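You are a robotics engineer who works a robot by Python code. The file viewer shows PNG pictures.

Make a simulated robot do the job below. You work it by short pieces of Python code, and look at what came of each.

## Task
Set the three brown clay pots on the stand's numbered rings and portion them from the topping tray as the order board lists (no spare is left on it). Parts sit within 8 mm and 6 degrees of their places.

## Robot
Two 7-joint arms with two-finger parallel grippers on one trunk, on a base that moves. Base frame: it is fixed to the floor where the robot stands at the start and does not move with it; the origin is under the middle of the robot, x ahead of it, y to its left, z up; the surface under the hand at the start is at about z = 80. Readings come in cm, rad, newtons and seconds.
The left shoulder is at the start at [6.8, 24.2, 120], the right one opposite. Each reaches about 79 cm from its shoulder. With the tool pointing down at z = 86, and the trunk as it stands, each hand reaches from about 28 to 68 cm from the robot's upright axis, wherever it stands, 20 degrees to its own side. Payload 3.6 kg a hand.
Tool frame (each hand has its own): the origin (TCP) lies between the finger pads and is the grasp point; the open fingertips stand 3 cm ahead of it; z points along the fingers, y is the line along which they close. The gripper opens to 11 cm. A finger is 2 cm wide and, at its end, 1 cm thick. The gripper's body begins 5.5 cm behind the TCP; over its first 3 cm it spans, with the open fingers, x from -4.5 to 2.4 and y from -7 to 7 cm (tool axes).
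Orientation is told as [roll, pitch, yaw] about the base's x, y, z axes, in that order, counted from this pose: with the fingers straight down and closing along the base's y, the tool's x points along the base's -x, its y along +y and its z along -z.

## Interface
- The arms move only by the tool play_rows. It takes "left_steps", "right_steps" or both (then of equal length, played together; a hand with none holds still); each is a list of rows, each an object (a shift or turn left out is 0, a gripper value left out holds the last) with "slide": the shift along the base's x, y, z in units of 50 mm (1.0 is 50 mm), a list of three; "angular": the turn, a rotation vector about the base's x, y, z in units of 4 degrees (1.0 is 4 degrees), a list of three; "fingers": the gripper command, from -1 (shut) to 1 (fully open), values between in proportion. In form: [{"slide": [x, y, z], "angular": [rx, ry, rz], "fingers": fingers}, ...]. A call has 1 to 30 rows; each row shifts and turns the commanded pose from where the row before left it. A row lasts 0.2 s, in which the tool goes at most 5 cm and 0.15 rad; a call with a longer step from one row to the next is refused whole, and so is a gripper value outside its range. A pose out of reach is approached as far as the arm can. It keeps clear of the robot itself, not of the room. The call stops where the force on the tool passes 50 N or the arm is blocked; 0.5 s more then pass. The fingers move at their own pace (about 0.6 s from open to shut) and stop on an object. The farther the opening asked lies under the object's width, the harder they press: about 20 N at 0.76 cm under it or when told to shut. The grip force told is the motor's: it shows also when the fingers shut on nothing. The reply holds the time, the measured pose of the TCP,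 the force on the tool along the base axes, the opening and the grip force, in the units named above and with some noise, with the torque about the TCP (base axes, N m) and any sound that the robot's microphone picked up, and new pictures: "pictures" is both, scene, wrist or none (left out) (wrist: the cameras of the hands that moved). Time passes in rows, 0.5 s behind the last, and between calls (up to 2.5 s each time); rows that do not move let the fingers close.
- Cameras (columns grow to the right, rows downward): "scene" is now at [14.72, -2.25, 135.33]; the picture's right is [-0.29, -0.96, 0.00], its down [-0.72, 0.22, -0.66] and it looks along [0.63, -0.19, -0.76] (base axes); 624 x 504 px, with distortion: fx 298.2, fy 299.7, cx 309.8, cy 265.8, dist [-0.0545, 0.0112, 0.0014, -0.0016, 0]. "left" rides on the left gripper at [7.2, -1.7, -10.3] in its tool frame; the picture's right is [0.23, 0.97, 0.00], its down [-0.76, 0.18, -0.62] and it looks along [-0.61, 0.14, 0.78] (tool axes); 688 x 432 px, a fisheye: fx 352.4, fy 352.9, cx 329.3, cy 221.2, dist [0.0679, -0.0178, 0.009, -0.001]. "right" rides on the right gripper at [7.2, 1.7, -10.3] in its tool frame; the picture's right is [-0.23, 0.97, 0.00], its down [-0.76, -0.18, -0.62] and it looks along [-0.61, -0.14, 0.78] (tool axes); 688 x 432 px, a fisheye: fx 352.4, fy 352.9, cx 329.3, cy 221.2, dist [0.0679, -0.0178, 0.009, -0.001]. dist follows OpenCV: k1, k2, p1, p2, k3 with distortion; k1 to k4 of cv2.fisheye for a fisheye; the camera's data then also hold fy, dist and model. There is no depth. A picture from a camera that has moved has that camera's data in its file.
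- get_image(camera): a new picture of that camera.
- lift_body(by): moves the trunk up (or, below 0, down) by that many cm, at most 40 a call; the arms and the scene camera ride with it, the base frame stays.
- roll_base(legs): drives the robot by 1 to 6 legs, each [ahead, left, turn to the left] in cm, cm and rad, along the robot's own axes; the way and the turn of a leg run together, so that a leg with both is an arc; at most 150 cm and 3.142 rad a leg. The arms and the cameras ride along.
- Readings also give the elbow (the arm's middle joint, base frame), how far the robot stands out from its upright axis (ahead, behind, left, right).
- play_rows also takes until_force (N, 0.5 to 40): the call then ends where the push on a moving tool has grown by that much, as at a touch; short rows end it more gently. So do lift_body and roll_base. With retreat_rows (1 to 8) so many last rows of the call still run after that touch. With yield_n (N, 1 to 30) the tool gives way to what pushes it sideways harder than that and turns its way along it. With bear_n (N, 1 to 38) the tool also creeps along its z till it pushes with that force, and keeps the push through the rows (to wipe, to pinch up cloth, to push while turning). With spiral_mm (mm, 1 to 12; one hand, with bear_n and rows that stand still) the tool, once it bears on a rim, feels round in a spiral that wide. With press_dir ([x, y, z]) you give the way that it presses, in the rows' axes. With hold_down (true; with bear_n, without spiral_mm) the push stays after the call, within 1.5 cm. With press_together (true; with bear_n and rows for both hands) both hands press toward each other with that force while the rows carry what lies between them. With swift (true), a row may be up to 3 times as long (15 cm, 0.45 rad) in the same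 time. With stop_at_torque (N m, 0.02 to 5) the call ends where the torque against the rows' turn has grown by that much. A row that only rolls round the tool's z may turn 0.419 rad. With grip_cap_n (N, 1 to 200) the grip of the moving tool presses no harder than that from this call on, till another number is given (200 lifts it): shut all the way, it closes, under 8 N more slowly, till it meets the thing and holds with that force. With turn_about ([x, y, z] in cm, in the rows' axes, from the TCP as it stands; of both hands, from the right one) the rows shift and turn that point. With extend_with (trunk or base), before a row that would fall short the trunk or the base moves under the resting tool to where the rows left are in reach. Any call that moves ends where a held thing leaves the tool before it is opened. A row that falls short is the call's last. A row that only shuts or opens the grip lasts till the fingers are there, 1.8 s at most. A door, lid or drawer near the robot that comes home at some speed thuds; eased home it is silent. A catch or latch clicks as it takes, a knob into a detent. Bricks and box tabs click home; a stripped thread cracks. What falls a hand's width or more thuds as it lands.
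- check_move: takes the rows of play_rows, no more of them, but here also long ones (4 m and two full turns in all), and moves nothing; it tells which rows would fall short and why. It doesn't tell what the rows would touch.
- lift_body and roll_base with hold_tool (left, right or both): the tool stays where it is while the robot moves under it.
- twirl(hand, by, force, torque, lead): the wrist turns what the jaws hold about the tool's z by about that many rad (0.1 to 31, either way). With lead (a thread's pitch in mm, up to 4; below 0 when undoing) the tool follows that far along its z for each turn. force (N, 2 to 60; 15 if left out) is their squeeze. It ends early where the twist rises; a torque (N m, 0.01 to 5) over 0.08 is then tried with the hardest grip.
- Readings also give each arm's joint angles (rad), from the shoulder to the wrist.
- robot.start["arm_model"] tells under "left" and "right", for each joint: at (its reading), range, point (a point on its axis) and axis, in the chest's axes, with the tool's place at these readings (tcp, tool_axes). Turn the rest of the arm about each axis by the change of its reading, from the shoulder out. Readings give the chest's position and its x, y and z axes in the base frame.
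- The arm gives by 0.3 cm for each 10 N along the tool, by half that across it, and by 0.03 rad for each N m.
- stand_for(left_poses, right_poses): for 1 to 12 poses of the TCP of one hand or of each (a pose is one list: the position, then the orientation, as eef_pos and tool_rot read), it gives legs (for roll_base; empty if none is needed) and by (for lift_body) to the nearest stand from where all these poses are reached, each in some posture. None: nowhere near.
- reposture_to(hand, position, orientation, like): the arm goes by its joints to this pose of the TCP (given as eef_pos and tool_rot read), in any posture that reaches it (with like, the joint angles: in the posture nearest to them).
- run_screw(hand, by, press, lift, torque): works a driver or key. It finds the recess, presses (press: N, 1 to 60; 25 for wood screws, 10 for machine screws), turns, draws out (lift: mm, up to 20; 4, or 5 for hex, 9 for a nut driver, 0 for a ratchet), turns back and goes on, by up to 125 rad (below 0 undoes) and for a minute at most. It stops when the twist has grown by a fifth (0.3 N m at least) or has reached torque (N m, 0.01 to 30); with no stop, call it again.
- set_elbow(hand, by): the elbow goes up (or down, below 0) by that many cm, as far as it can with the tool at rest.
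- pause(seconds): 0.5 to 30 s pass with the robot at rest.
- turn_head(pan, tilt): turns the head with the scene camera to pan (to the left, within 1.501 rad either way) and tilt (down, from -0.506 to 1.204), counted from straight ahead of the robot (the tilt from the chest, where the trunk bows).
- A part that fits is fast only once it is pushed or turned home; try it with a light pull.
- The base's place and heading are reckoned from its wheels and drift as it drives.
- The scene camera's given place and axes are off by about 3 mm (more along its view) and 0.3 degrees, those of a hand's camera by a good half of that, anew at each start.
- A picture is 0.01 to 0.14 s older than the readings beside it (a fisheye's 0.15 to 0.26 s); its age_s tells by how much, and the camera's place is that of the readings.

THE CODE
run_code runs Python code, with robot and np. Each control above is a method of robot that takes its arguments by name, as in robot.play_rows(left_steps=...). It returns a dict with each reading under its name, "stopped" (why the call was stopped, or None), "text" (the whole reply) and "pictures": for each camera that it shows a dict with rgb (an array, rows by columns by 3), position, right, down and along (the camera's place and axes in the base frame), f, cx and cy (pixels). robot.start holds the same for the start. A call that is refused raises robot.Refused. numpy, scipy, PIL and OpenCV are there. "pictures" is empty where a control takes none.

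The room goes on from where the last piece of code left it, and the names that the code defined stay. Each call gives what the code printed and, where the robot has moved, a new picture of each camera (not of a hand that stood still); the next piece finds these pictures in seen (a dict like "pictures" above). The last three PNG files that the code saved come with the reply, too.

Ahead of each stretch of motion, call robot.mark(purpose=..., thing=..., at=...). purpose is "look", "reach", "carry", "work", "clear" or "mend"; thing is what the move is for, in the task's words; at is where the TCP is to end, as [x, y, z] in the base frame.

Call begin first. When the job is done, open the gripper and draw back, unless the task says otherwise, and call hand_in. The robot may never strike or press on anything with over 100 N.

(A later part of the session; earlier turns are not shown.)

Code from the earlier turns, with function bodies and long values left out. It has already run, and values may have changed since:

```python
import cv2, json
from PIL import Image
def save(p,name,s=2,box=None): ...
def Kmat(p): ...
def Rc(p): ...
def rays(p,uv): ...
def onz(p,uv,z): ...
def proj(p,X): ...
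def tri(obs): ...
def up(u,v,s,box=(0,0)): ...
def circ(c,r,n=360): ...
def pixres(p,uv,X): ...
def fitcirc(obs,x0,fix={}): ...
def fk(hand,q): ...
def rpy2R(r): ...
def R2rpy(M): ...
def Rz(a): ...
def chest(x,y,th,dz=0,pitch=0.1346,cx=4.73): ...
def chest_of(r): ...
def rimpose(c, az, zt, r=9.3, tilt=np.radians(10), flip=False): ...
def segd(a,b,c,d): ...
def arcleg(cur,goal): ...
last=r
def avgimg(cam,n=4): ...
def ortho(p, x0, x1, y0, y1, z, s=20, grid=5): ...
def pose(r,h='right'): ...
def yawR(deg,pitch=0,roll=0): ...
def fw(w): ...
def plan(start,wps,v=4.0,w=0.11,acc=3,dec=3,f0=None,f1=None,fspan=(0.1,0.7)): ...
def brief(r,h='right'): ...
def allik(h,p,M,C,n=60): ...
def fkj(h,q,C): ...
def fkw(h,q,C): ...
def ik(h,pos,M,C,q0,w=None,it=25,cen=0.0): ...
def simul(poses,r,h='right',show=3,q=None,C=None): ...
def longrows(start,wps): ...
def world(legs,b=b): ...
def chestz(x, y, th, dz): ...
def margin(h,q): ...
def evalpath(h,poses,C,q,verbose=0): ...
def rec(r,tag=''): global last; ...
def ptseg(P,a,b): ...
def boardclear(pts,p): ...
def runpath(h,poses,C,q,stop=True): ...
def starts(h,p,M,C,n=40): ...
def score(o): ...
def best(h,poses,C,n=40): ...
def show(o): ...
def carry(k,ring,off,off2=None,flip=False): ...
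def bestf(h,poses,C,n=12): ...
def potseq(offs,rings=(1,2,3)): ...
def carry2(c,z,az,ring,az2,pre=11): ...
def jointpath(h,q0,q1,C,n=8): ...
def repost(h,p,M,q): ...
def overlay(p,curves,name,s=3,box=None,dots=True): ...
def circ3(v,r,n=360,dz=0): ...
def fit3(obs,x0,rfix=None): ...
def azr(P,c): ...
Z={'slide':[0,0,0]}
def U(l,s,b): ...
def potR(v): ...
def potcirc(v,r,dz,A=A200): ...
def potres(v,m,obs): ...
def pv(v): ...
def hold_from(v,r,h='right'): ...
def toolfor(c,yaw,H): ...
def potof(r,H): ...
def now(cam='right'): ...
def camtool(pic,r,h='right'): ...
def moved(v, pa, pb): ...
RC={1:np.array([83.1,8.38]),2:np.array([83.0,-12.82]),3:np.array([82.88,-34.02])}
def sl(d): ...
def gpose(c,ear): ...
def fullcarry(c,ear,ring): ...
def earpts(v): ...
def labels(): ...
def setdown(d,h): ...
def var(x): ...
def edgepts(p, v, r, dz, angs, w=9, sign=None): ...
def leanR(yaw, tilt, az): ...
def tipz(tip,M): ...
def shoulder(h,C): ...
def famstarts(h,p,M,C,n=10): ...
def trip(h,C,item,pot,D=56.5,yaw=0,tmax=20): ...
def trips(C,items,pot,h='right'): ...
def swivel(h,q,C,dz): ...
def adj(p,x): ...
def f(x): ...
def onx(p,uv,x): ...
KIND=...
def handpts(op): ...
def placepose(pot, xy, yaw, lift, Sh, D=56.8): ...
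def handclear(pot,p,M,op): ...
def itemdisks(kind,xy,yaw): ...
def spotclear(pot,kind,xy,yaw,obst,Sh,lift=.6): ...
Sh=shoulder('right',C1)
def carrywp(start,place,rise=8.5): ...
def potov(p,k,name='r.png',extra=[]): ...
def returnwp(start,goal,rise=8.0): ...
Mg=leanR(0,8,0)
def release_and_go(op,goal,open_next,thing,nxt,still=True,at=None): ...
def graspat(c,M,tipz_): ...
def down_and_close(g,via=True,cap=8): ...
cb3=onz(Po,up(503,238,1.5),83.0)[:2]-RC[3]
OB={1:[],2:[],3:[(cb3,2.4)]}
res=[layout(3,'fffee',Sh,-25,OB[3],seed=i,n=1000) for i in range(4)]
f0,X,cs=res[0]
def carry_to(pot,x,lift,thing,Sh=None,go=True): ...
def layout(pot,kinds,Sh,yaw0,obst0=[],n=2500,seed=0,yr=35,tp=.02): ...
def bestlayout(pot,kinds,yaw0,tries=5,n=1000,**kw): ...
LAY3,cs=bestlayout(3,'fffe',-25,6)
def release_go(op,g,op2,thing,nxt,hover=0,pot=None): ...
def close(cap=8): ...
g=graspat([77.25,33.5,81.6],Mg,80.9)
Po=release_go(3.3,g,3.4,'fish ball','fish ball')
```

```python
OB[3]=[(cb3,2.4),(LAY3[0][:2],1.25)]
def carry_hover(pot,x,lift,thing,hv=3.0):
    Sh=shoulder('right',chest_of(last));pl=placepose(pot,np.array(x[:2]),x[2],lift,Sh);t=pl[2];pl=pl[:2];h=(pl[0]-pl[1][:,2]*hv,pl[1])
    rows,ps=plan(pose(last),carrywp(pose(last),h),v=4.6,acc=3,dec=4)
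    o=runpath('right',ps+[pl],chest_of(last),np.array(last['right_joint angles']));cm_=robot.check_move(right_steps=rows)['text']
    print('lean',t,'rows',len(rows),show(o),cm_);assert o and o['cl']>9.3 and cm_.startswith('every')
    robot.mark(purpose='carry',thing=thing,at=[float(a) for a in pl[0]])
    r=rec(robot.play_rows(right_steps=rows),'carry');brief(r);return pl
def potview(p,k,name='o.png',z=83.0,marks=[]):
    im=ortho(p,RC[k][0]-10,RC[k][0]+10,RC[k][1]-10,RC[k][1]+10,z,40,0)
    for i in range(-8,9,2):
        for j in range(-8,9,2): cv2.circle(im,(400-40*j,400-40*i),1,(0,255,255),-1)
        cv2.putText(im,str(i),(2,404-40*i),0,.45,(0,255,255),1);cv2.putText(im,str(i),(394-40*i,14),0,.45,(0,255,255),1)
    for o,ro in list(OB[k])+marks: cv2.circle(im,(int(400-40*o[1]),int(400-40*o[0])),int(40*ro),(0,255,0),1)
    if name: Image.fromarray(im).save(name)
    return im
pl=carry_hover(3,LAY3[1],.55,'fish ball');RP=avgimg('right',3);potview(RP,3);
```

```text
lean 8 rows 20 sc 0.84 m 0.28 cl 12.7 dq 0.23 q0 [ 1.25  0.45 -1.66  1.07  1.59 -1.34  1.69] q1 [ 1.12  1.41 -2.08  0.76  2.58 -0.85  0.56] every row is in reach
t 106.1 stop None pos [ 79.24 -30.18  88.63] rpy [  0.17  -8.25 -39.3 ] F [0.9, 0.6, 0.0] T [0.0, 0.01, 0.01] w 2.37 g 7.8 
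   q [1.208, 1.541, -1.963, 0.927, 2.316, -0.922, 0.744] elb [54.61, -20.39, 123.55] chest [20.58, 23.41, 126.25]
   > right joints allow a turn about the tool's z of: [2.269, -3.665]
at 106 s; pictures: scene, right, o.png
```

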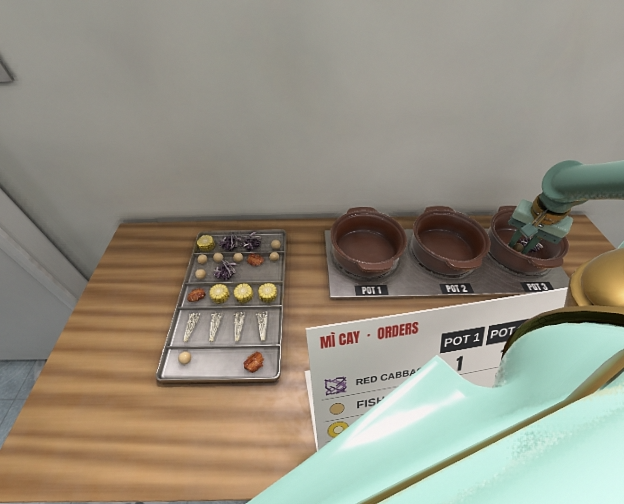

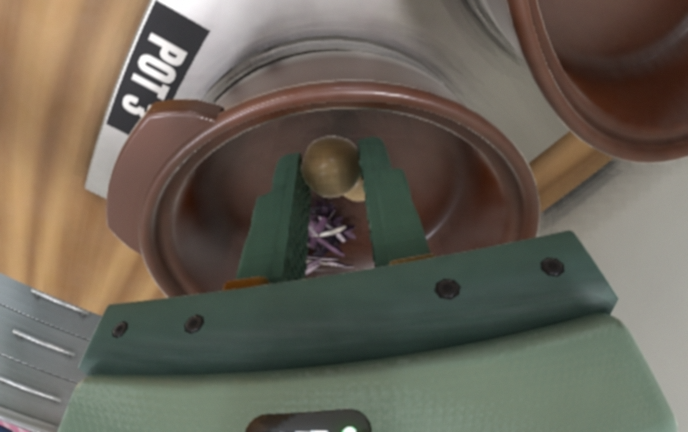

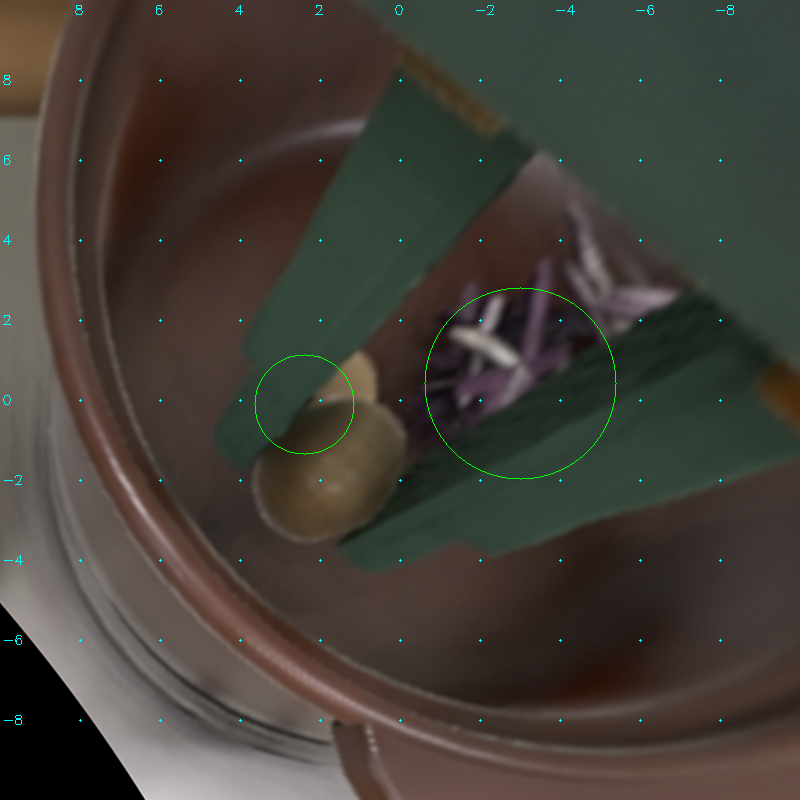

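```python
def lower(pl):
    rows,ps=plan(pose(last),[pl],v=1.5,acc=2,dec=2);r=rec(robot.play_rows(right_steps=rows),'lower');brief(r);return r
lower(pl);OB[3]=[(cb3,2.4),(np.array([0.1,2.0]),1.25),(LAY3[1][:2],1.25)]
def testgo(g,dz=0):
    p,M=pose(last);wp=returnwp((p,M),g);rows,ps=plan((p,M),wp,v=4.7);C=chest_of(last);q=np.array(last['right_joint angles'])
    o=runpath('right',ps,C,q)
    if o is None: print('none');return
    print(show(o),'elbow',fkw('right',o['Q'][-1],C)[2][3],len(rows))
    if dz:
        q2=swivel('right',o['Q'][-3],C,dz);q2,_=ik('right',*g,C,q2);pp,_,pts=fkw('right',q2,C);print('   raised',q2,pts[3],boardclear(pts,pp))
for nm,g in [('fA',graspat([54.95,49.7,81.6],yawR(0),80.9)),('fA leaned',graspat([54.95,49.7,81.6],leanR(0,-10,0),80.9)),('e1',graspat([62,33.9,81],yawR(0),80.7)),('e2',graspat([62,39.6,81],yawR(0),80.7)),
  ('f5',graspat([82.4,41.9,81.6],leanR(30,24,35),81.0)),('f8',graspat([86.8,32.3,81.6],leanR(90,16,10),81.0))]:
    print(nm);testgo(g,2.5)
```

```text
t 107.2 stop None pos [ 79.65 -30.44  85.38] rpy [  0.4   -8.25 -39.13] F [1.3, 0.7, 5.3] T [0.04, -0.04, -0.03] w 2.37 g 7.5 
   q [1.065, 1.421, -1.988, 0.761, 2.543, -0.857, 0.572] elb [56.28, -18.57, 121.11] chest [20.63, 23.44, 126.41]
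   > right joints allow a turn about the tool's z of: [2.443, -3.491]
fA
sc 0.47 m 0.32 cl 9.8 dq 0.20 q0 [ 1.06  1.42 -1.99  0.76  2.54 -0.85  0.57] q1 [ 1.22 -0.03 -1.71  1.05  1.67 -1.49  2.17] elbow [ 56.82  22.55 112.75] 24
   raised [ 1.31 -0.05 -1.87  1.05  1.78 -1.37  2.16] [ 57.26  23.43 114.85] 11.528634993999736
fA leaned
sc 0.47 m 0.32 cl 9.7 dq 0.19 q0 [ 1.06  1.42 -1.99  0.76  2.54 -0.85  0.57] q1 [ 1.22 -0.04 -1.68  0.92  1.87 -1.47  1.97] elbow [ 56.73  22.69 112.79] 24
   raised [ 1.31 -0.05 -1.87  0.92  2.02 -1.35  1.92] [ 57.18  23.53 114.86] 11.502636219924579
e1
sc 0.76 m 0.32 cl 12.1 dq 0.20 q0 [ 1.06  1.42 -1.99  0.76  2.54 -0.85  0.57] q1 [ 1.21  0.52 -1.71  1.58  1.57 -1.45  2.16] elbow [ 63.83   7.12 113.54] 20
   raised [ 1.32  0.5  -1.87  1.58  1.61 -1.33  2.15] [ 64.62   8.23 115.83] 13.833291986126405
e2
sc 0.70 m 0.32 cl 11.6 dq 0.20 q0 [ 1.06  1.42 -1.99  0.76  2.54 -0.85  0.57] q1 [ 1.22  0.34 -1.7   1.37  1.63 -1.47  2.11] elbow [ 62.53  12.61 113.15] 21
   raised [ 1.32  0.32 -1.85  1.37  1.69 -1.35  2.1 ] [ 63.18  13.61 115.4 ] 13.31260473075994
f5
sc 0.70 m 0.32 cl 11.6 dq 0.23 q0 [ 1.06  1.42 -1.99  0.76  2.54 -0.85  0.57] q1 [ 1.23  0.28 -1.64  0.81  1.35 -0.94  1.04] elbow [ 62.02  14.26 113.29] 21
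   raised [ 1.31  0.27 -1.85  0.81  1.47 -0.85  1.06] [ 62.5   14.94 114.94] 12.856826029385775
f8
sc 0.80 m 0.32 cl 12.4 dq 0.19 q0 [ 1.06  1.42 -1.99  0.76  2.54 -0.85  0.57] q1 [ 1.25  0.37 -1.62  0.71  1.54 -1.13 -0.21] elbow [ 63.2   11.85 114.12] 27
   raised [ 1.33  0.36 -1.87  0.71  1.71 -1.03 -0.22] [ 63.66  12.48 115.7 ] 13.608497558251747
at 107 s; pictures: scene, right
```

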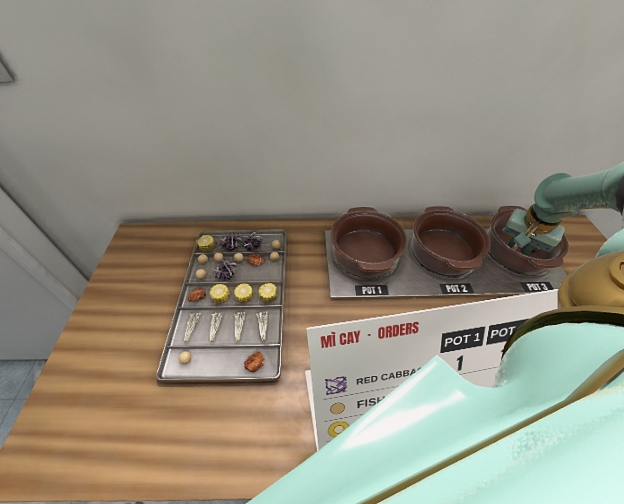

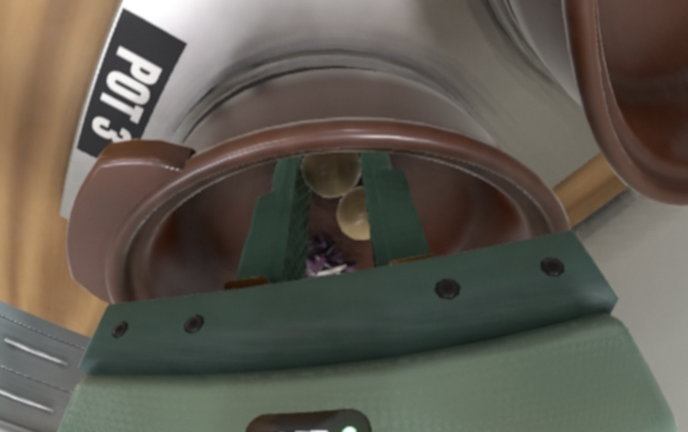

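```python
PF=82.15
g=graspat([54.97,49.7,81.6],yawR(0),80.9)
Po=release_go(3.3,g,3.8,'fish ball','fish ball',hover=5.5);potview(Po,3,z=83.3)
RF=avgimg('right',3);Image.fromarray(ortho(RF,49,70,36,57,81.6,40,2)).save('o2.png')
rows,ps=plan(pose(last),[g]);print(show(runpath('right',ps,chest_of(last),np.array(last['right_joint angles']))))
```

```text
rows 23 sc 0.47 m 0.32 cl 9.8 dq 0.20 q0 [ 1.06  1.42 -1.99  0.76  2.54 -0.85  0.57] q1 [ 1.22 -0.03 -1.71  1.05  1.67 -1.49  2.17] every row is in reach
t 113.1 stop None pos [54.85 49.39 89.35] rpy [0.06 0.52 0.06] F [-0.3, -0.7, -0.5] T [-0.02, -0.05, -0.03] w 3.65 g 0.1 
   q [1.312, 0.037, -1.667, 1.232, 1.766, -1.62, 2.299] elb [58.95, 21.64, 115.23] chest [20.66, 23.36, 126.3]
   > right joints allow a turn about the tool's z of: [0.698, -5.236]
   aim [54.97 49.7  89.4 ]
sc 0.42 m 0.37 cl 9.4 dq 0.06 q0 [ 1.31  0.03 -1.67  1.22  1.77 -1.62  2.29] q1 [ 1.21 -0.03 -1.69  1.05  1.66 -1.51  2.18]
at 113 s; pictures: scene, right, o.png, o2.png
```

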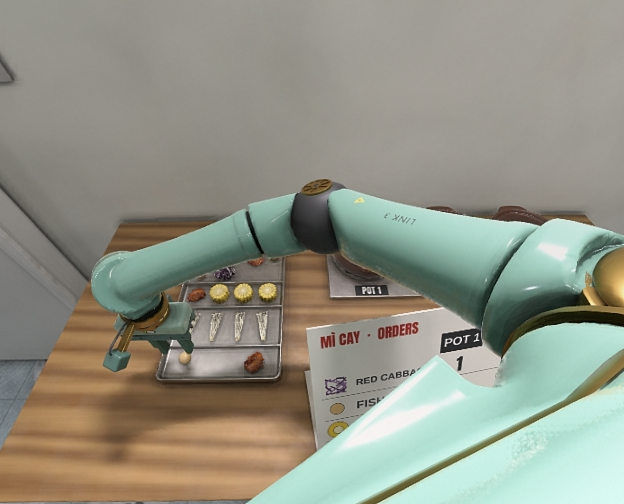

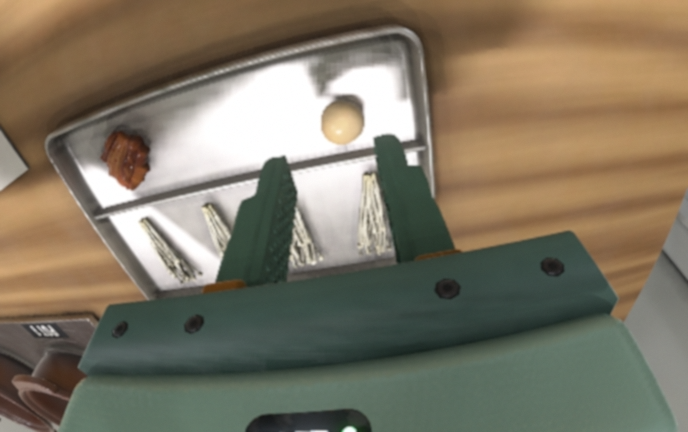

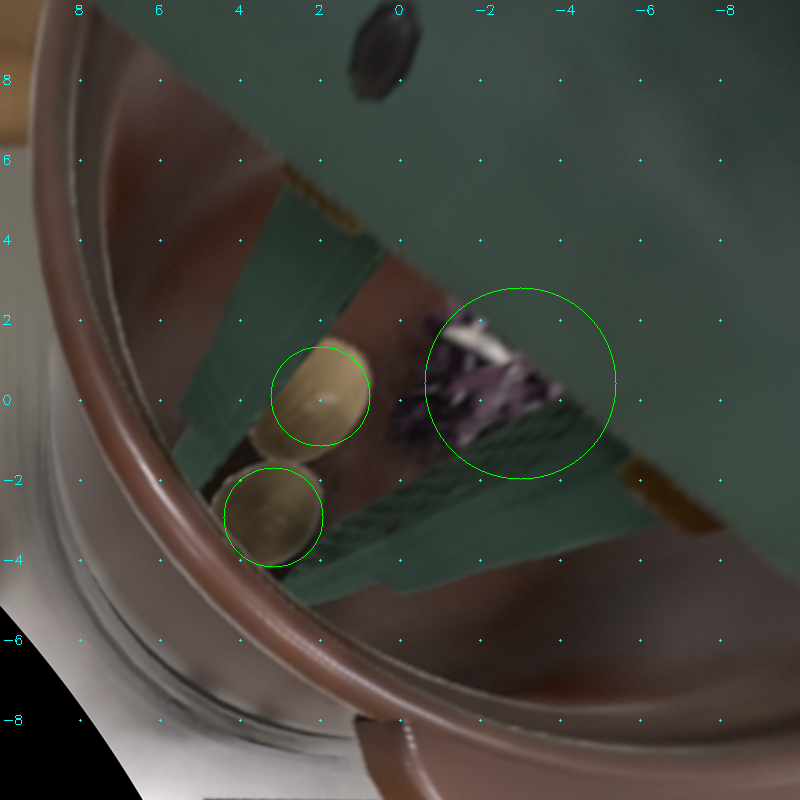

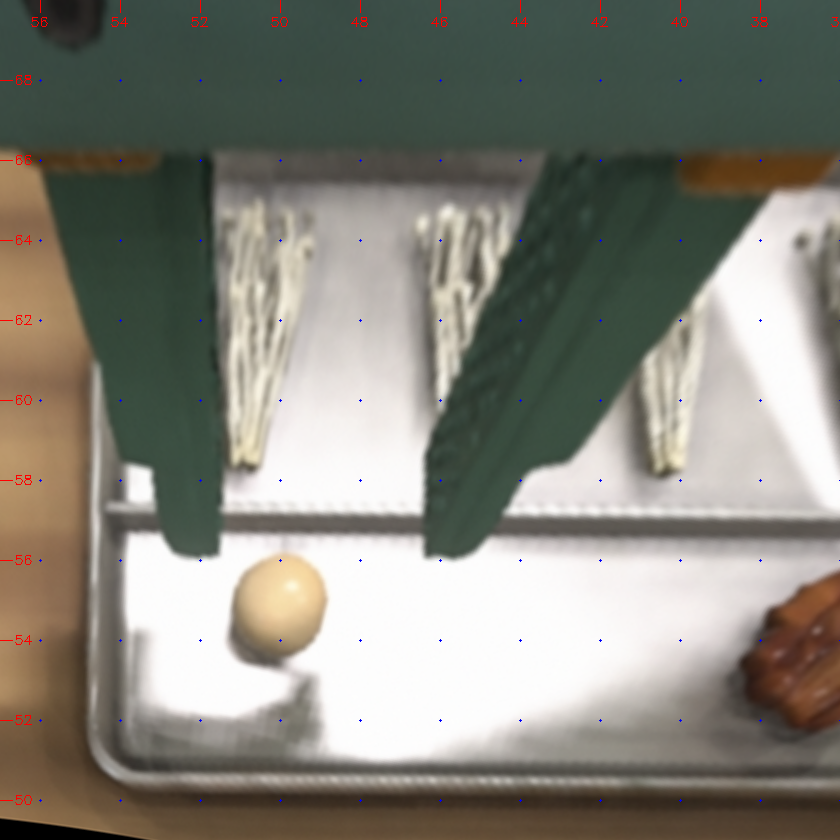

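```python
p,M=pose(last);rows,ps=plan((p,M),[(np.array([54.9,p[1]+.35,83.95]),yawR(0))],v=1.8,acc=2,dec=3)
r=rec(robot.play_rows(right_steps=rows),'down');brief(r);close()
```

```text
t 114.5 stop None pos [55.04 49.78 83.93] rpy [ 0.   -0.06  0.11] F [0.9, -0.6, 0.5] T [0.01, -0.01, 0.01] w 3.65 g 0.0 
   q [1.21, -0.028, -1.682, 1.058, 1.656, -1.518, 2.18] elb [56.74, 22.41, 112.33] chest [20.67, 23.34, 126.3]
   > right joints allow a turn about the tool's z of: [0.873, -5.061]
t 115.7 stop None pos [55.02 49.72 84.15] rpy [-0.06 -0.17  0.06] F [0.2, -0.3, 1.6] T [0.02, 0.01, 0.03] w 2.18 g 7.2 
   q [1.211, -0.031, -1.684, 1.056, 1.653, -1.52, 2.182] elb [56.7, 22.58, 112.61] chest [20.66, 23.34, 126.3]
   > right joints allow a turn about the tool's z of: [0.873, -5.061]
at 116 s; pictures: scene, right
```

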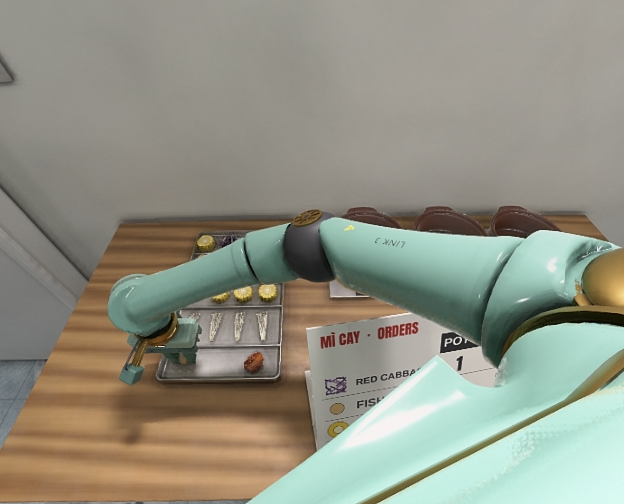

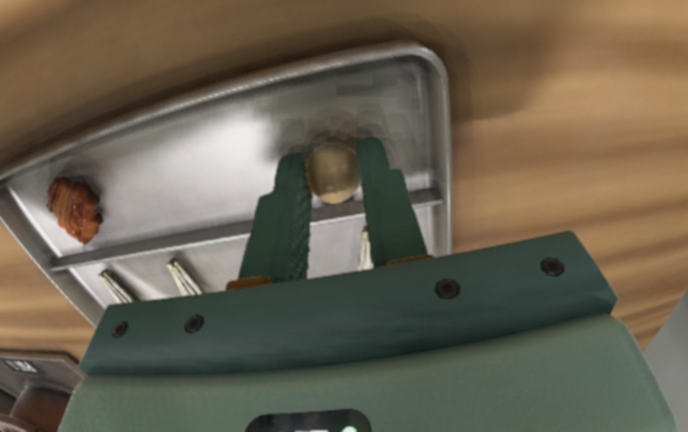

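```python
import inspect
print(LAY3, OB, KIND)
print(brief(last))
```

```text
[[ -0.11   2.39 -43.52]
 [ -2.93   3.17 -39.14]
 [ -3.34  -1.94 -13.18]
 [  4.18   1.28 -49.37]] {1: [], 2: [], 3: [(array([ 0.41, -3.01]), 2.4), (array([0.1, 2. ]), 1.25), (array([-2.93,  3.17]), 1.25)]} {'c': {'w': 4.6, 'l': 0, 'r': 2.4, 'h': 3.0, 'op': 5.6}, 'f': {'w': 2.4, 'l': 0, 'r': 1.25, 'h': 2.4, 'op': 3.3}, 'e': {'w': 1.6, 'l': 2.3, 'r': 1.2, 'h': 1.5, 'op': 2.6}, 'n': {'w': 4.3, 'l': 0, 'r': 2.2, 'h': 2.5, 'op': 5.2}, 'k': {'w': 3.0, 'l': 0.5, 'r': 1.6, 'h': 1.6, 'op': 4.0}}
t 115.7 stop None pos [55.02 49.72 84.15] rpy [-0.06 -0.17  0.06] F [0.2, -0.3, 1.6] T [0.02, 0.01, 0.03] w 2.18 g 7.2 
   q [1.211, -0.031, -1.684, 1.056, 1.653, -1.52, 2.182] elb [56.7, 22.58, 112.61] chest [20.66, 23.34, 126.3]
   > right joints allow a turn about the tool's z of: [0.873, -5.061]
None
at 116 s; pictures: none, as the robot has not moved
```

```python
Sh=shoulder('right',chest_of(last));x=LAY3[2]
pl=placepose(3,np.array(x[:2]),x[2],.75,Sh);t=pl[2];pl=pl[:2]
rows,ps=plan(pose(last),carrywp(pose(last),pl),v=4.6,acc=3,dec=5)
o=runpath('right',ps,chest_of(last),np.array(last['right_joint angles']));print(t,len(rows),show(o));print(robot.check_move(right_steps=rows)['text'])
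print(spotclear(3,'f',x[:2],x[2],OB[3],Sh))
p=avgimg('right',2);save(p,'a.png',1.5)
p=avgimg('scene',2);save(p,'b.png',2)
```

```text
16 27 sc 0.43 m 0.27 cl 9.5 dq 0.20 q0 [ 1.21 -0.03 -1.68  1.06  1.66 -1.52  2.18] q1 [ 1.17  1.46 -2.23  0.77  2.6  -0.66 -0.01]
every row is in reach
(np.float64(0.4982177683834089), 16)
at 116 s; pictures: scene, a.png, b.png
```

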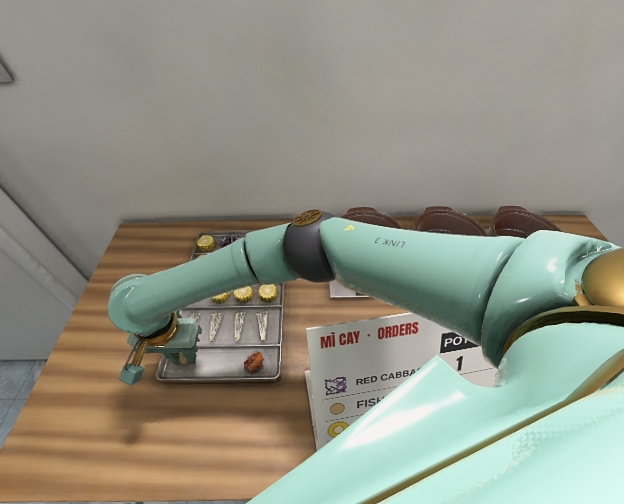

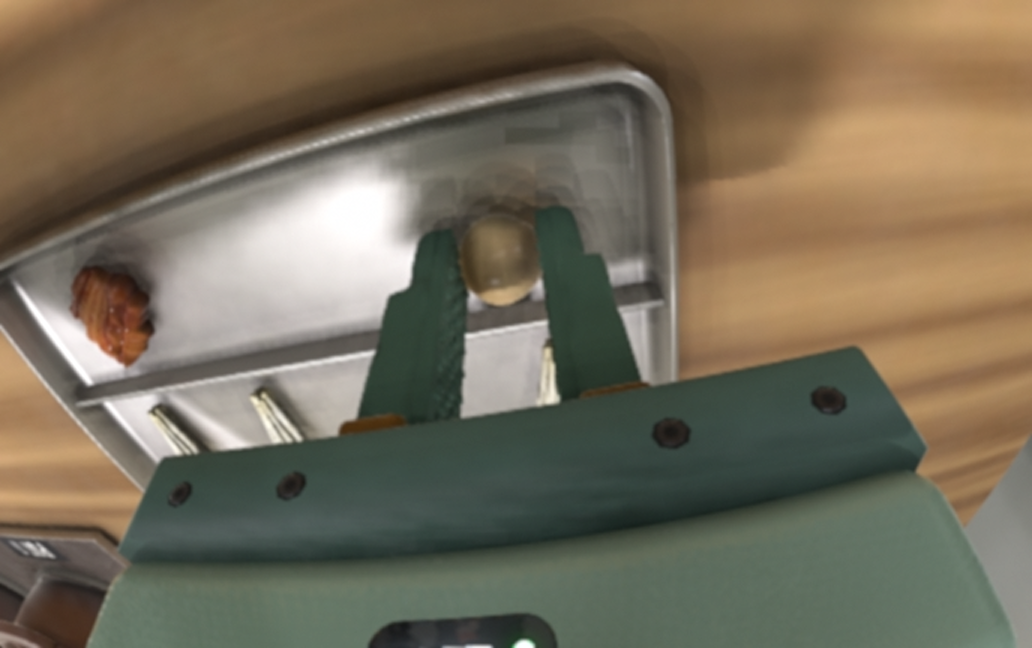

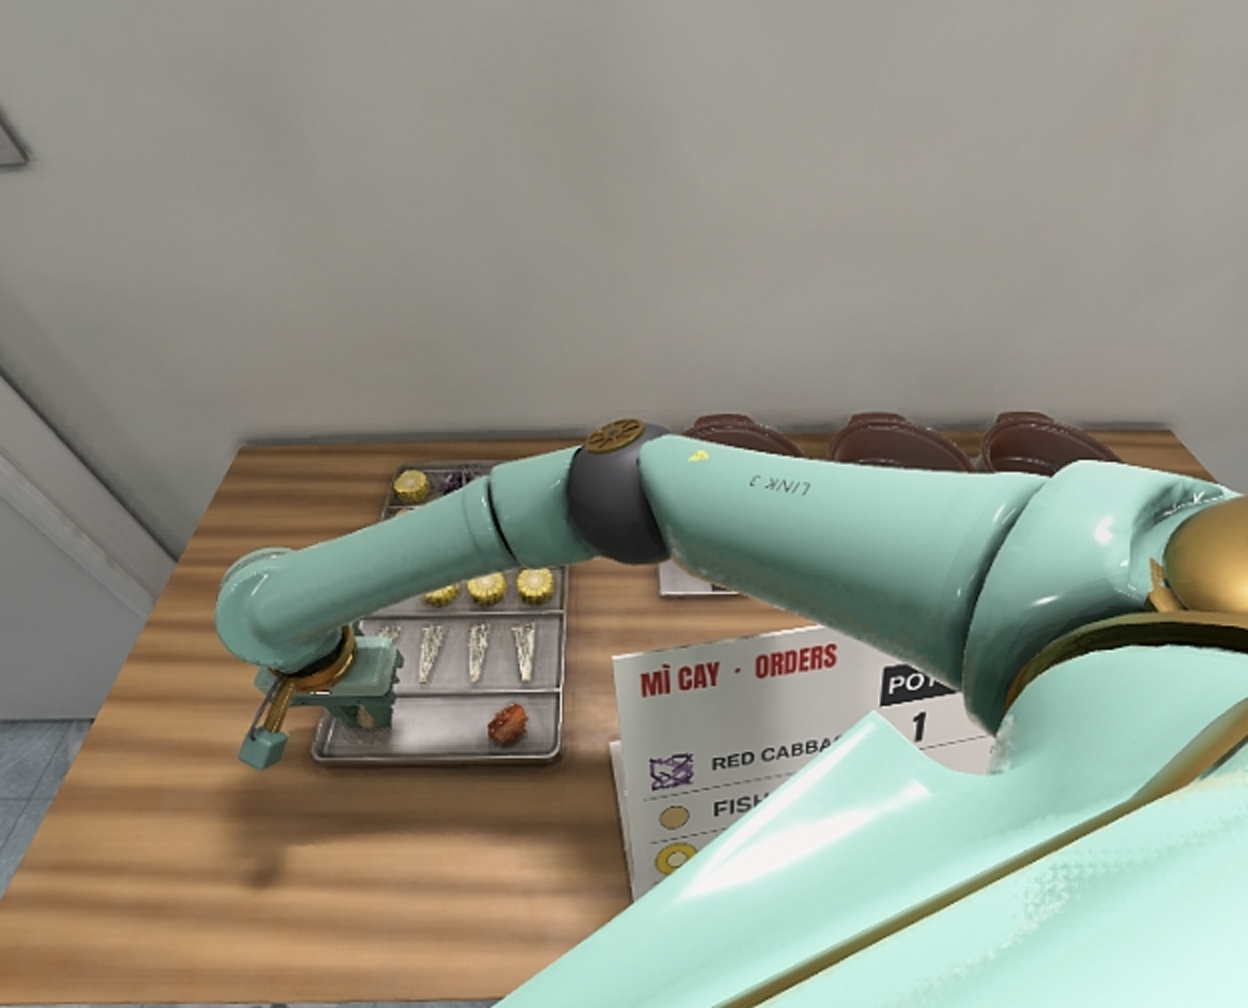

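```python
r=carry_to(3,LAY3[2],.85,'fish ball')
p=avgimg('right',2);save(p,'a.png',1.5);potview(p,3,'b.png',z=83.3)
```

```text
lean 16 rows 26 sc 0.43 m 0.28 cl 9.5 dq 0.21 q0 [ 1.21 -0.03 -1.68  1.06  1.66 -1.52  2.18] q1 [ 1.18  1.46 -2.23  0.78  2.59 -0.66  0.  ] every row is in reach
t 121.4 stop None pos [ 78.92 -35.4   85.97] rpy [ -7.85 -14.04 -12.26] F [0.2, -0.4, -0.5] T [0.01, -0.03, 0.0] w 2.18 g 7.2 
   q [1.122, 1.468, -2.155, 0.777, 2.562, -0.663, 0.012] elb [55.48, -19.88, 121.74] chest [20.72, 23.44, 126.21]
   > right joints allow a turn about the tool's z of: [2.967, -2.967]
at 121 s; pictures: scene, right, a.png, b.png
```

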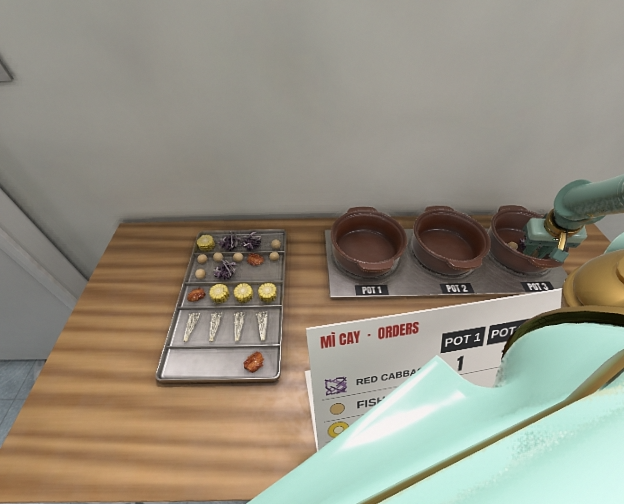

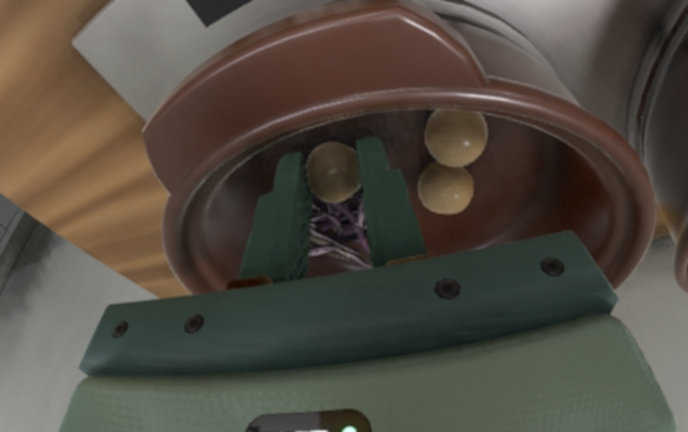

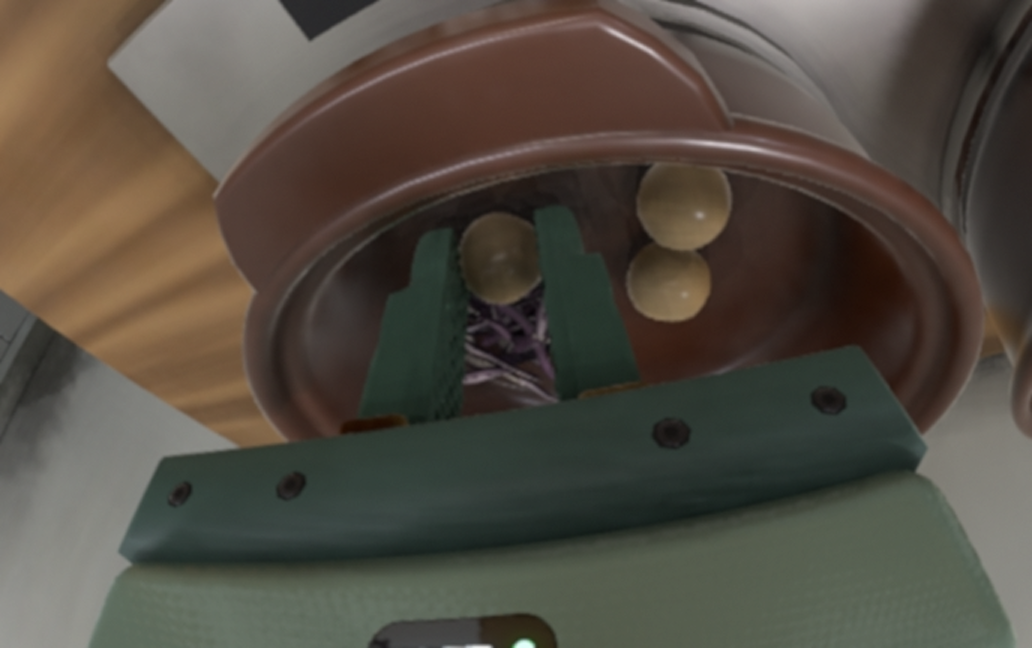

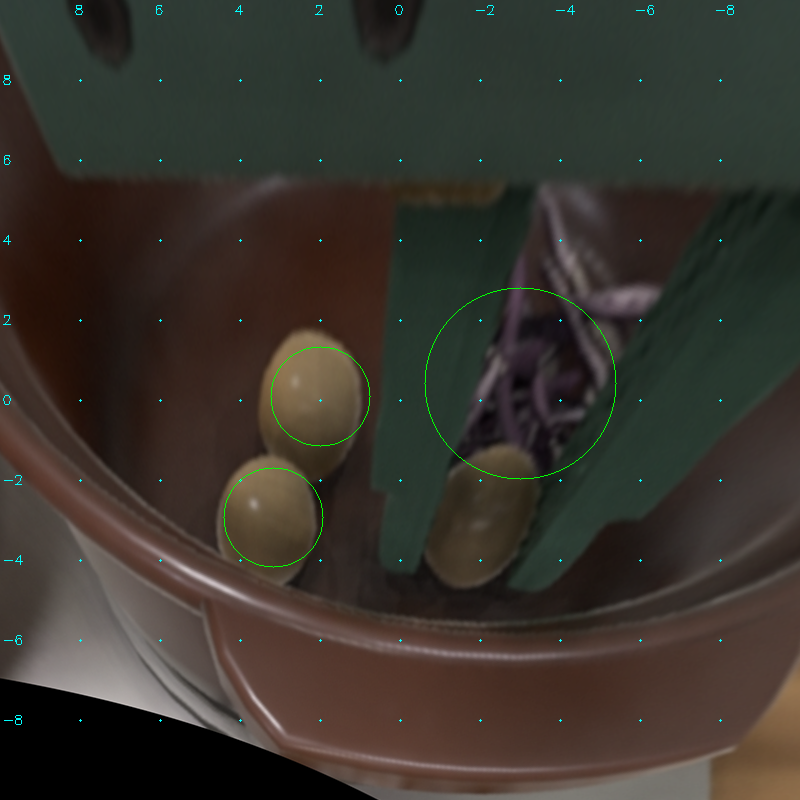

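```python
ps_=avgimg('scene',6);Ps1=ps_
im=ortho(ps_,50,70,29,55,81.0,36,2);Image.fromarray(im).save('a.png')
for xy in [(62.3,33.9),(62.3,39.6)]:
    for yaw,t,az in [(0,0,0),(0,10,0),(0,10,90),(0,15,0)]:
        M=leanR(yaw,t,az);g=graspat([*xy,81.1],M,80.7);print(xy,yaw,t,az,end=' ');testgo(g)
```

```text
(62.3, 33.9) 0 0 0 sc 0.73 m 0.29 cl 11.9 dq 0.29 q0 [ 1.11  1.46 -2.15  0.77  2.58 -0.66  0.  ] q1 [ 1.21  0.52 -1.7   1.58  1.58 -1.47  2.15] elbow [ 63.91   7.   113.27] 21
(62.3, 33.9) 0 10 0 sc 0.69 m 0.29 cl 11.5 dq 0.29 q0 [ 1.11  1.46 -2.15  0.77  2.58 -0.66  0.  ] q1 [ 1.2   0.5  -1.74  1.68  1.38 -1.55  2.36] elbow [ 63.64   7.37 112.77] 21
(62.3, 33.9) 0 10 90 sc 0.75 m 0.29 cl 12.0 dq 0.29 q0 [ 1.11  1.46 -2.15  0.77  2.58 -0.66  0.  ] q1 [ 1.19  0.63 -1.72  1.69  1.43 -1.23  2.09] elbow [ 64.17   3.52 113.55] 21
(62.3, 33.9) 0 15 0 sc 0.57 m 0.29 cl 10.5 dq 0.30 q0 [ 1.11  1.46 -2.15  0.77  2.58 -0.66  0.  ] q1 [ 1.19  0.49 -1.76  1.71  1.3  -1.61  2.46] elbow [ 63.42   7.75 112.4 ] 21
(62.3, 39.6) 0 0 0 sc 0.68 m 0.29 cl 11.4 dq 0.29 q0 [ 1.11  1.46 -2.15  0.77  2.58 -0.66  0.  ] q1 [ 1.22  0.34 -1.68  1.37  1.63 -1.48  2.11] elbow [ 62.62  12.5  112.88] 22
(62.3, 39.6) 0 10 0 sc 0.64 m 0.29 cl 11.1 dq 0.30 q0 [ 1.11  1.46 -2.15  0.77  2.58 -0.66  0.  ] q1 [ 1.21  0.33 -1.72  1.47  1.44 -1.55  2.32] elbow [ 62.35  12.74 112.47] 22
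(62.3, 39.6) 0 10 90 sc 0.69 m 0.29 cl 11.6 dq 0.29 q0 [ 1.11  1.46 -2.15  0.77  2.58 -0.66  0.  ] q1 [ 1.21  0.46 -1.69  1.5   1.48 -1.25  2.07] elbow [ 63.48   8.9  112.88] 22
(62.3, 39.6) 0 15 0 sc 0.60 m 0.29 cl 10.8 dq 0.30 q0 [ 1.11  1.46 -2.15  0.77  2.58 -0.66  0.  ] q1 [ 1.2   0.32 -1.74  1.5   1.35 -1.6   2.41] elbow [ 62.08  13.05 112.16] 22
at 121 s; pictures: a.png
```

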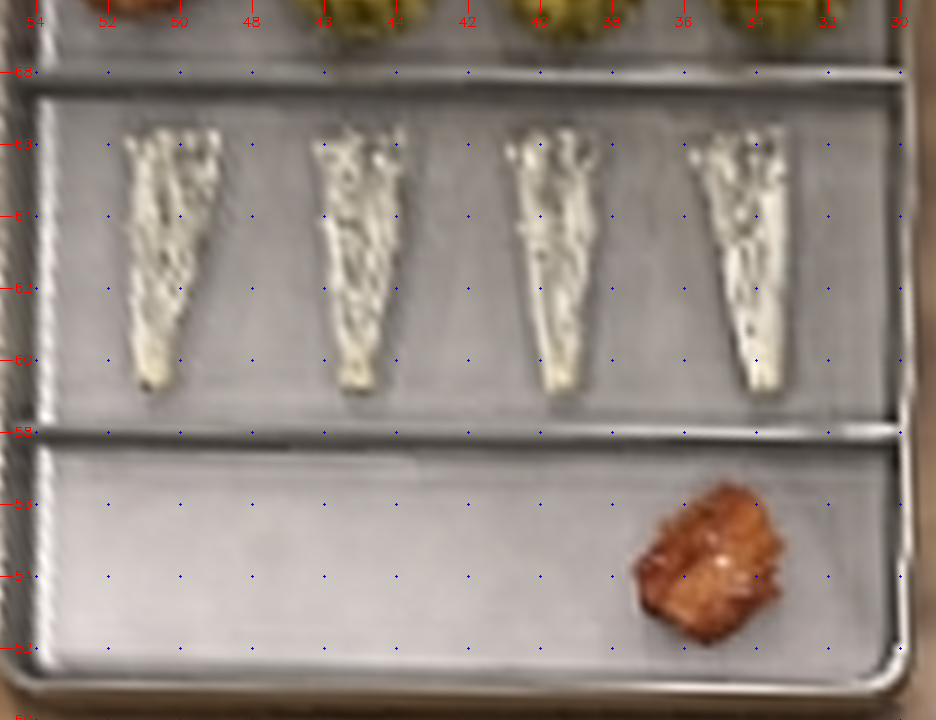

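```python
M=leanR(5,0,0);g=graspat([62.6,34.1,81.1],M,80.7)
pic=release_go(3.3,g,3.7,'fish ball','enoki',hover=3.5)
potview(pic,3,'a.png',z=83.3)
p=avgimg('right',3);im=ortho(p,55,70,27,42,81.0,50,1);Image.fromarray(im).save('b.png')
```

```text
rows 21 sc 0.74 m 0.29 cl 11.9 dq 0.29 q0 [ 1.11  1.46 -2.15  0.77  2.58 -0.66  0.  ] q1 [ 1.21  0.52 -1.7   1.57  1.58 -1.46  2.05] every row is in reach
t 126.9 stop None pos [62.52 34.08 87.06] rpy [ 0.06 -0.4   4.87] F [0.6, 0.4, 0.6] T [-0.01, -0.01, 0.02] w 3.68 g 0.0 
   q [1.196, 0.555, -1.578, 1.658, 1.63, -1.627, 2.126] elb [64.33, 5.83, 113.15] chest [20.71, 23.44, 125.96]
   > right joints allow a turn about the tool's z of: [0.873, -5.061]
   aim [62.6 34.1 87.2]
at 127 s; pictures: scene, right, a.png, b.png
```

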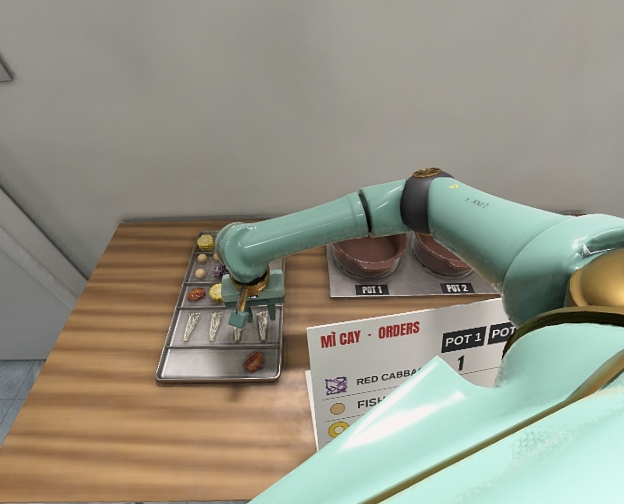

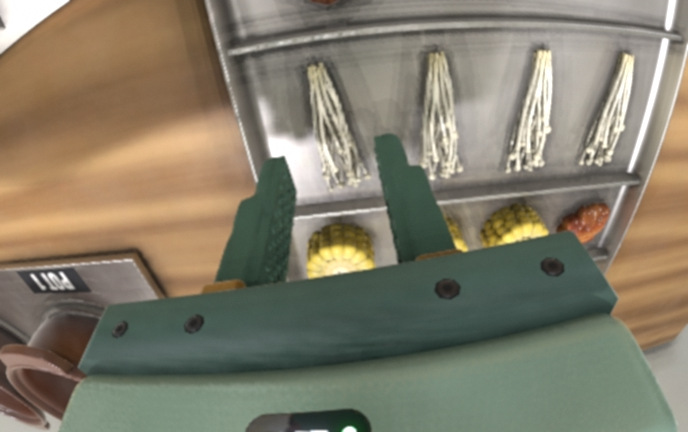

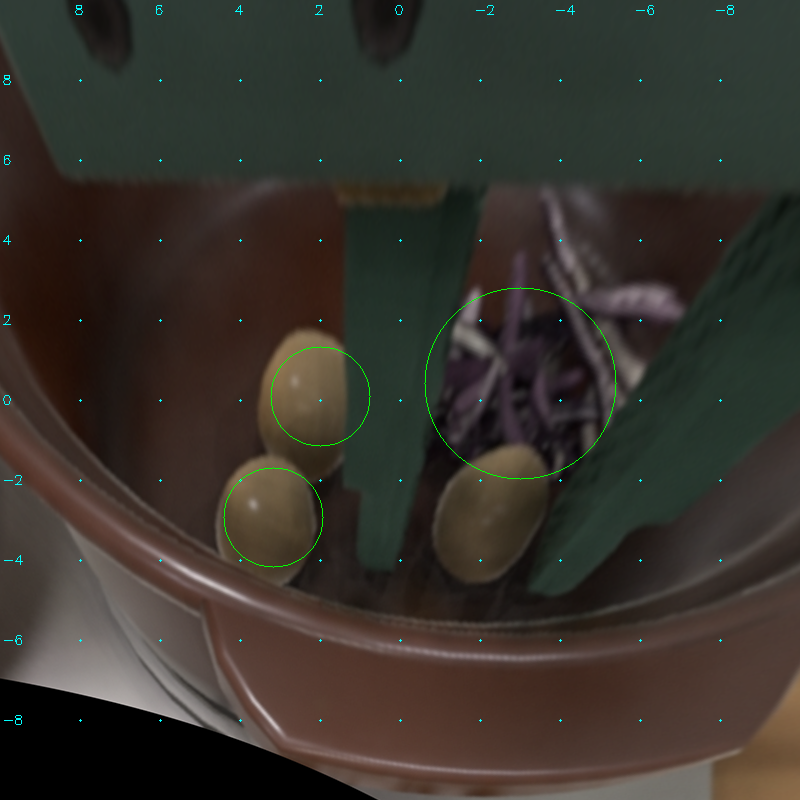

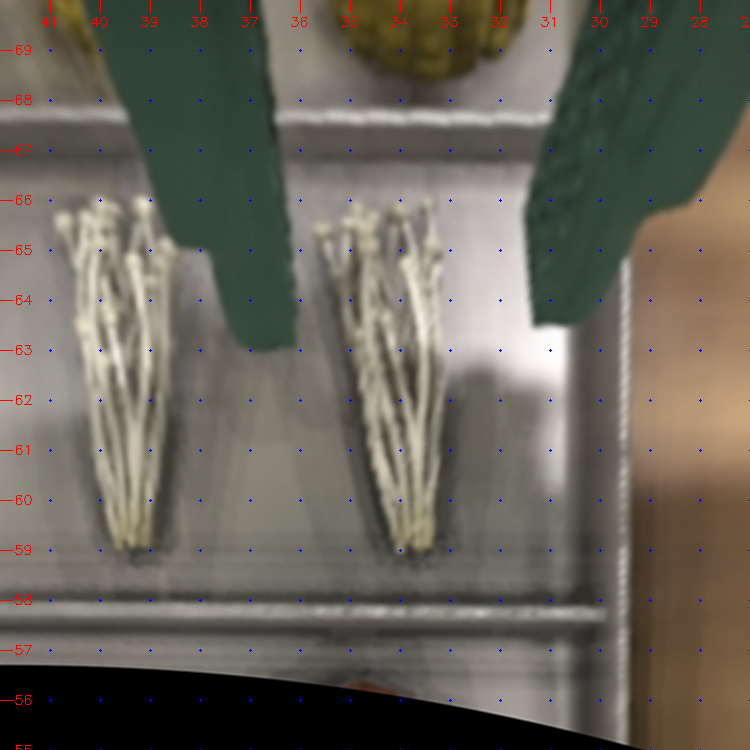

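```python
OB[3].append((np.array([-3.0,-2.1]),1.25))
M=leanR(5,0,0);g=graspat([62.4,34.05,81.1],M,80.65)
down_and_close(g)
p=avgimg('right',3);save(p,'a.png',1.5)
```

```text
clearance 10.4
t 128.1 stop None pos [62.57 34.1  83.61] rpy [-0.06  0.46  5.04] F [0.1, 0.7, 0.3] T [0.04, -0.04, -0.01] w 3.68 g 0.1 
   q [1.133, 0.52, -1.58, 1.567, 1.569, -1.56, 2.051] elb [62.85, 6.6, 111.66] chest [20.71, 23.44, 125.96]
   > right joints allow a turn about the tool's z of: [0.873, -5.061]
t 129.9 stop None pos [62.58 34.14 83.66] rpy [-0.06  0.52  5.04] F [0.2, 1.0, -0.1] T [0.0, 0.01, 0.03] w 1.48 g 7.3 
   q [1.134, 0.52, -1.58, 1.567, 1.573, -1.562, 2.051] elb [62.85, 6.6, 111.66] chest [20.71, 23.44, 125.96]
   > right joints allow a turn about the tool's z of: [0.873, -5.061]
at 130 s; pictures: scene, right, a.png
```

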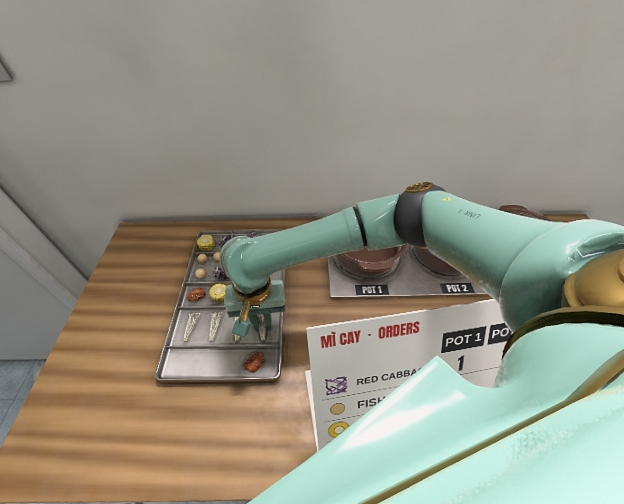

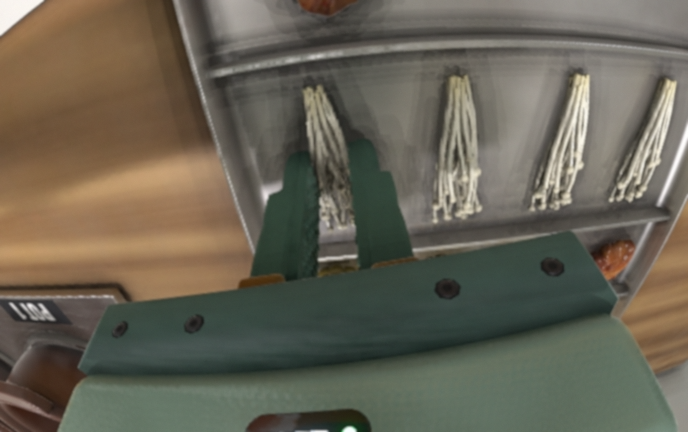

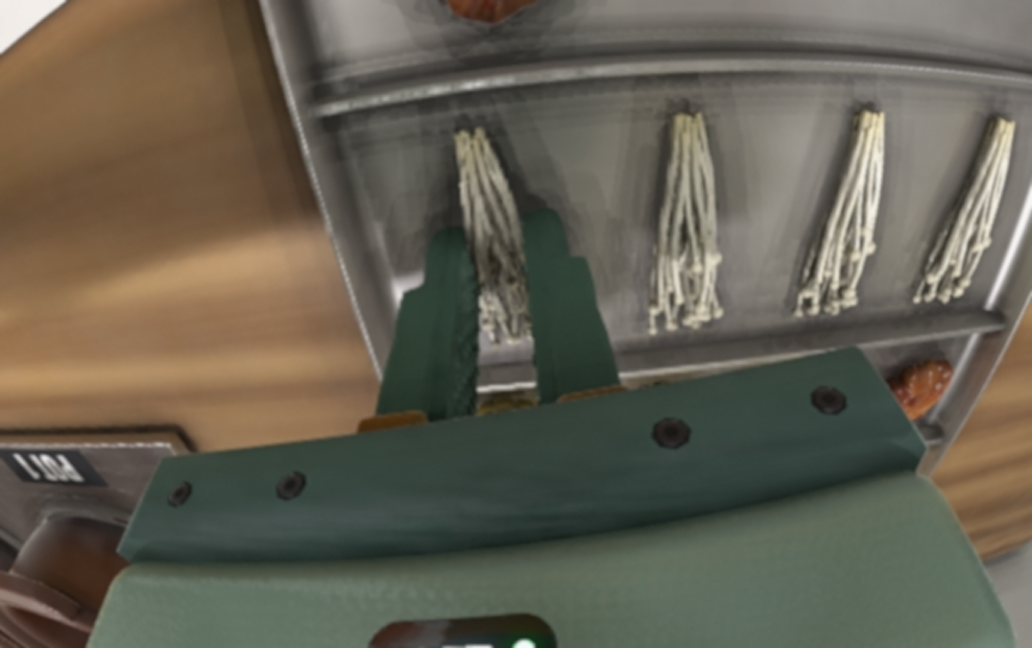

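```python
X,cs=bestlayout(3,'ee',-45,tries=8,n=900,yr=45)
Sh=shoulder('right',chest_of(last));print(spotclear(3,'e',LAY3[3][:2],LAY3[3][2],OB[3],Sh))
```

```text
[[  4.26   1.   -48.7    0.55  24.  ]
 [ -3.99   1.52 -34.52  -0.19   8.  ]]
(np.float64(0.25513505193900354), 24)
at 130 s; pictures: none, as the robot has not moved
```

```python
xe=np.array([4.2,1.05,-48.7])
pl=carry_hover(3,xe,1.25,'enoki',hv=3.0)
p=avgimg('right',2);save(p,'a.png',1.5);potview(p,3,'b.png',z=83.3)
```

```text
lean 24 rows 21 sc 0.55 m 0.56 cl 10.4 dq 0.28 q0 [ 1.13  0.52 -1.58  1.56  1.57 -1.56  2.05] q1 [ 0.96  1.34 -1.79  0.63  2.27 -0.65  0.8 ] every row is in reach
t 135.0 stop None pos [ 84.99 -31.39  89.5 ] rpy [  5.73 -23.72 -49.9 ] F [0.4, -0.2, 0.1] T [0.04, 0.04, -0.01] w 1.48 g 7.8 
   q [0.972, 1.506, -1.669, 0.913, 1.936, -0.677, 1.077] elb [55.11, -19.88, 122.63] chest [20.71, 23.41, 125.96]
   > right joints allow a turn about the tool's z of: [1.92, -4.014]
at 135 s; pictures: scene, right, a.png, b.png
```

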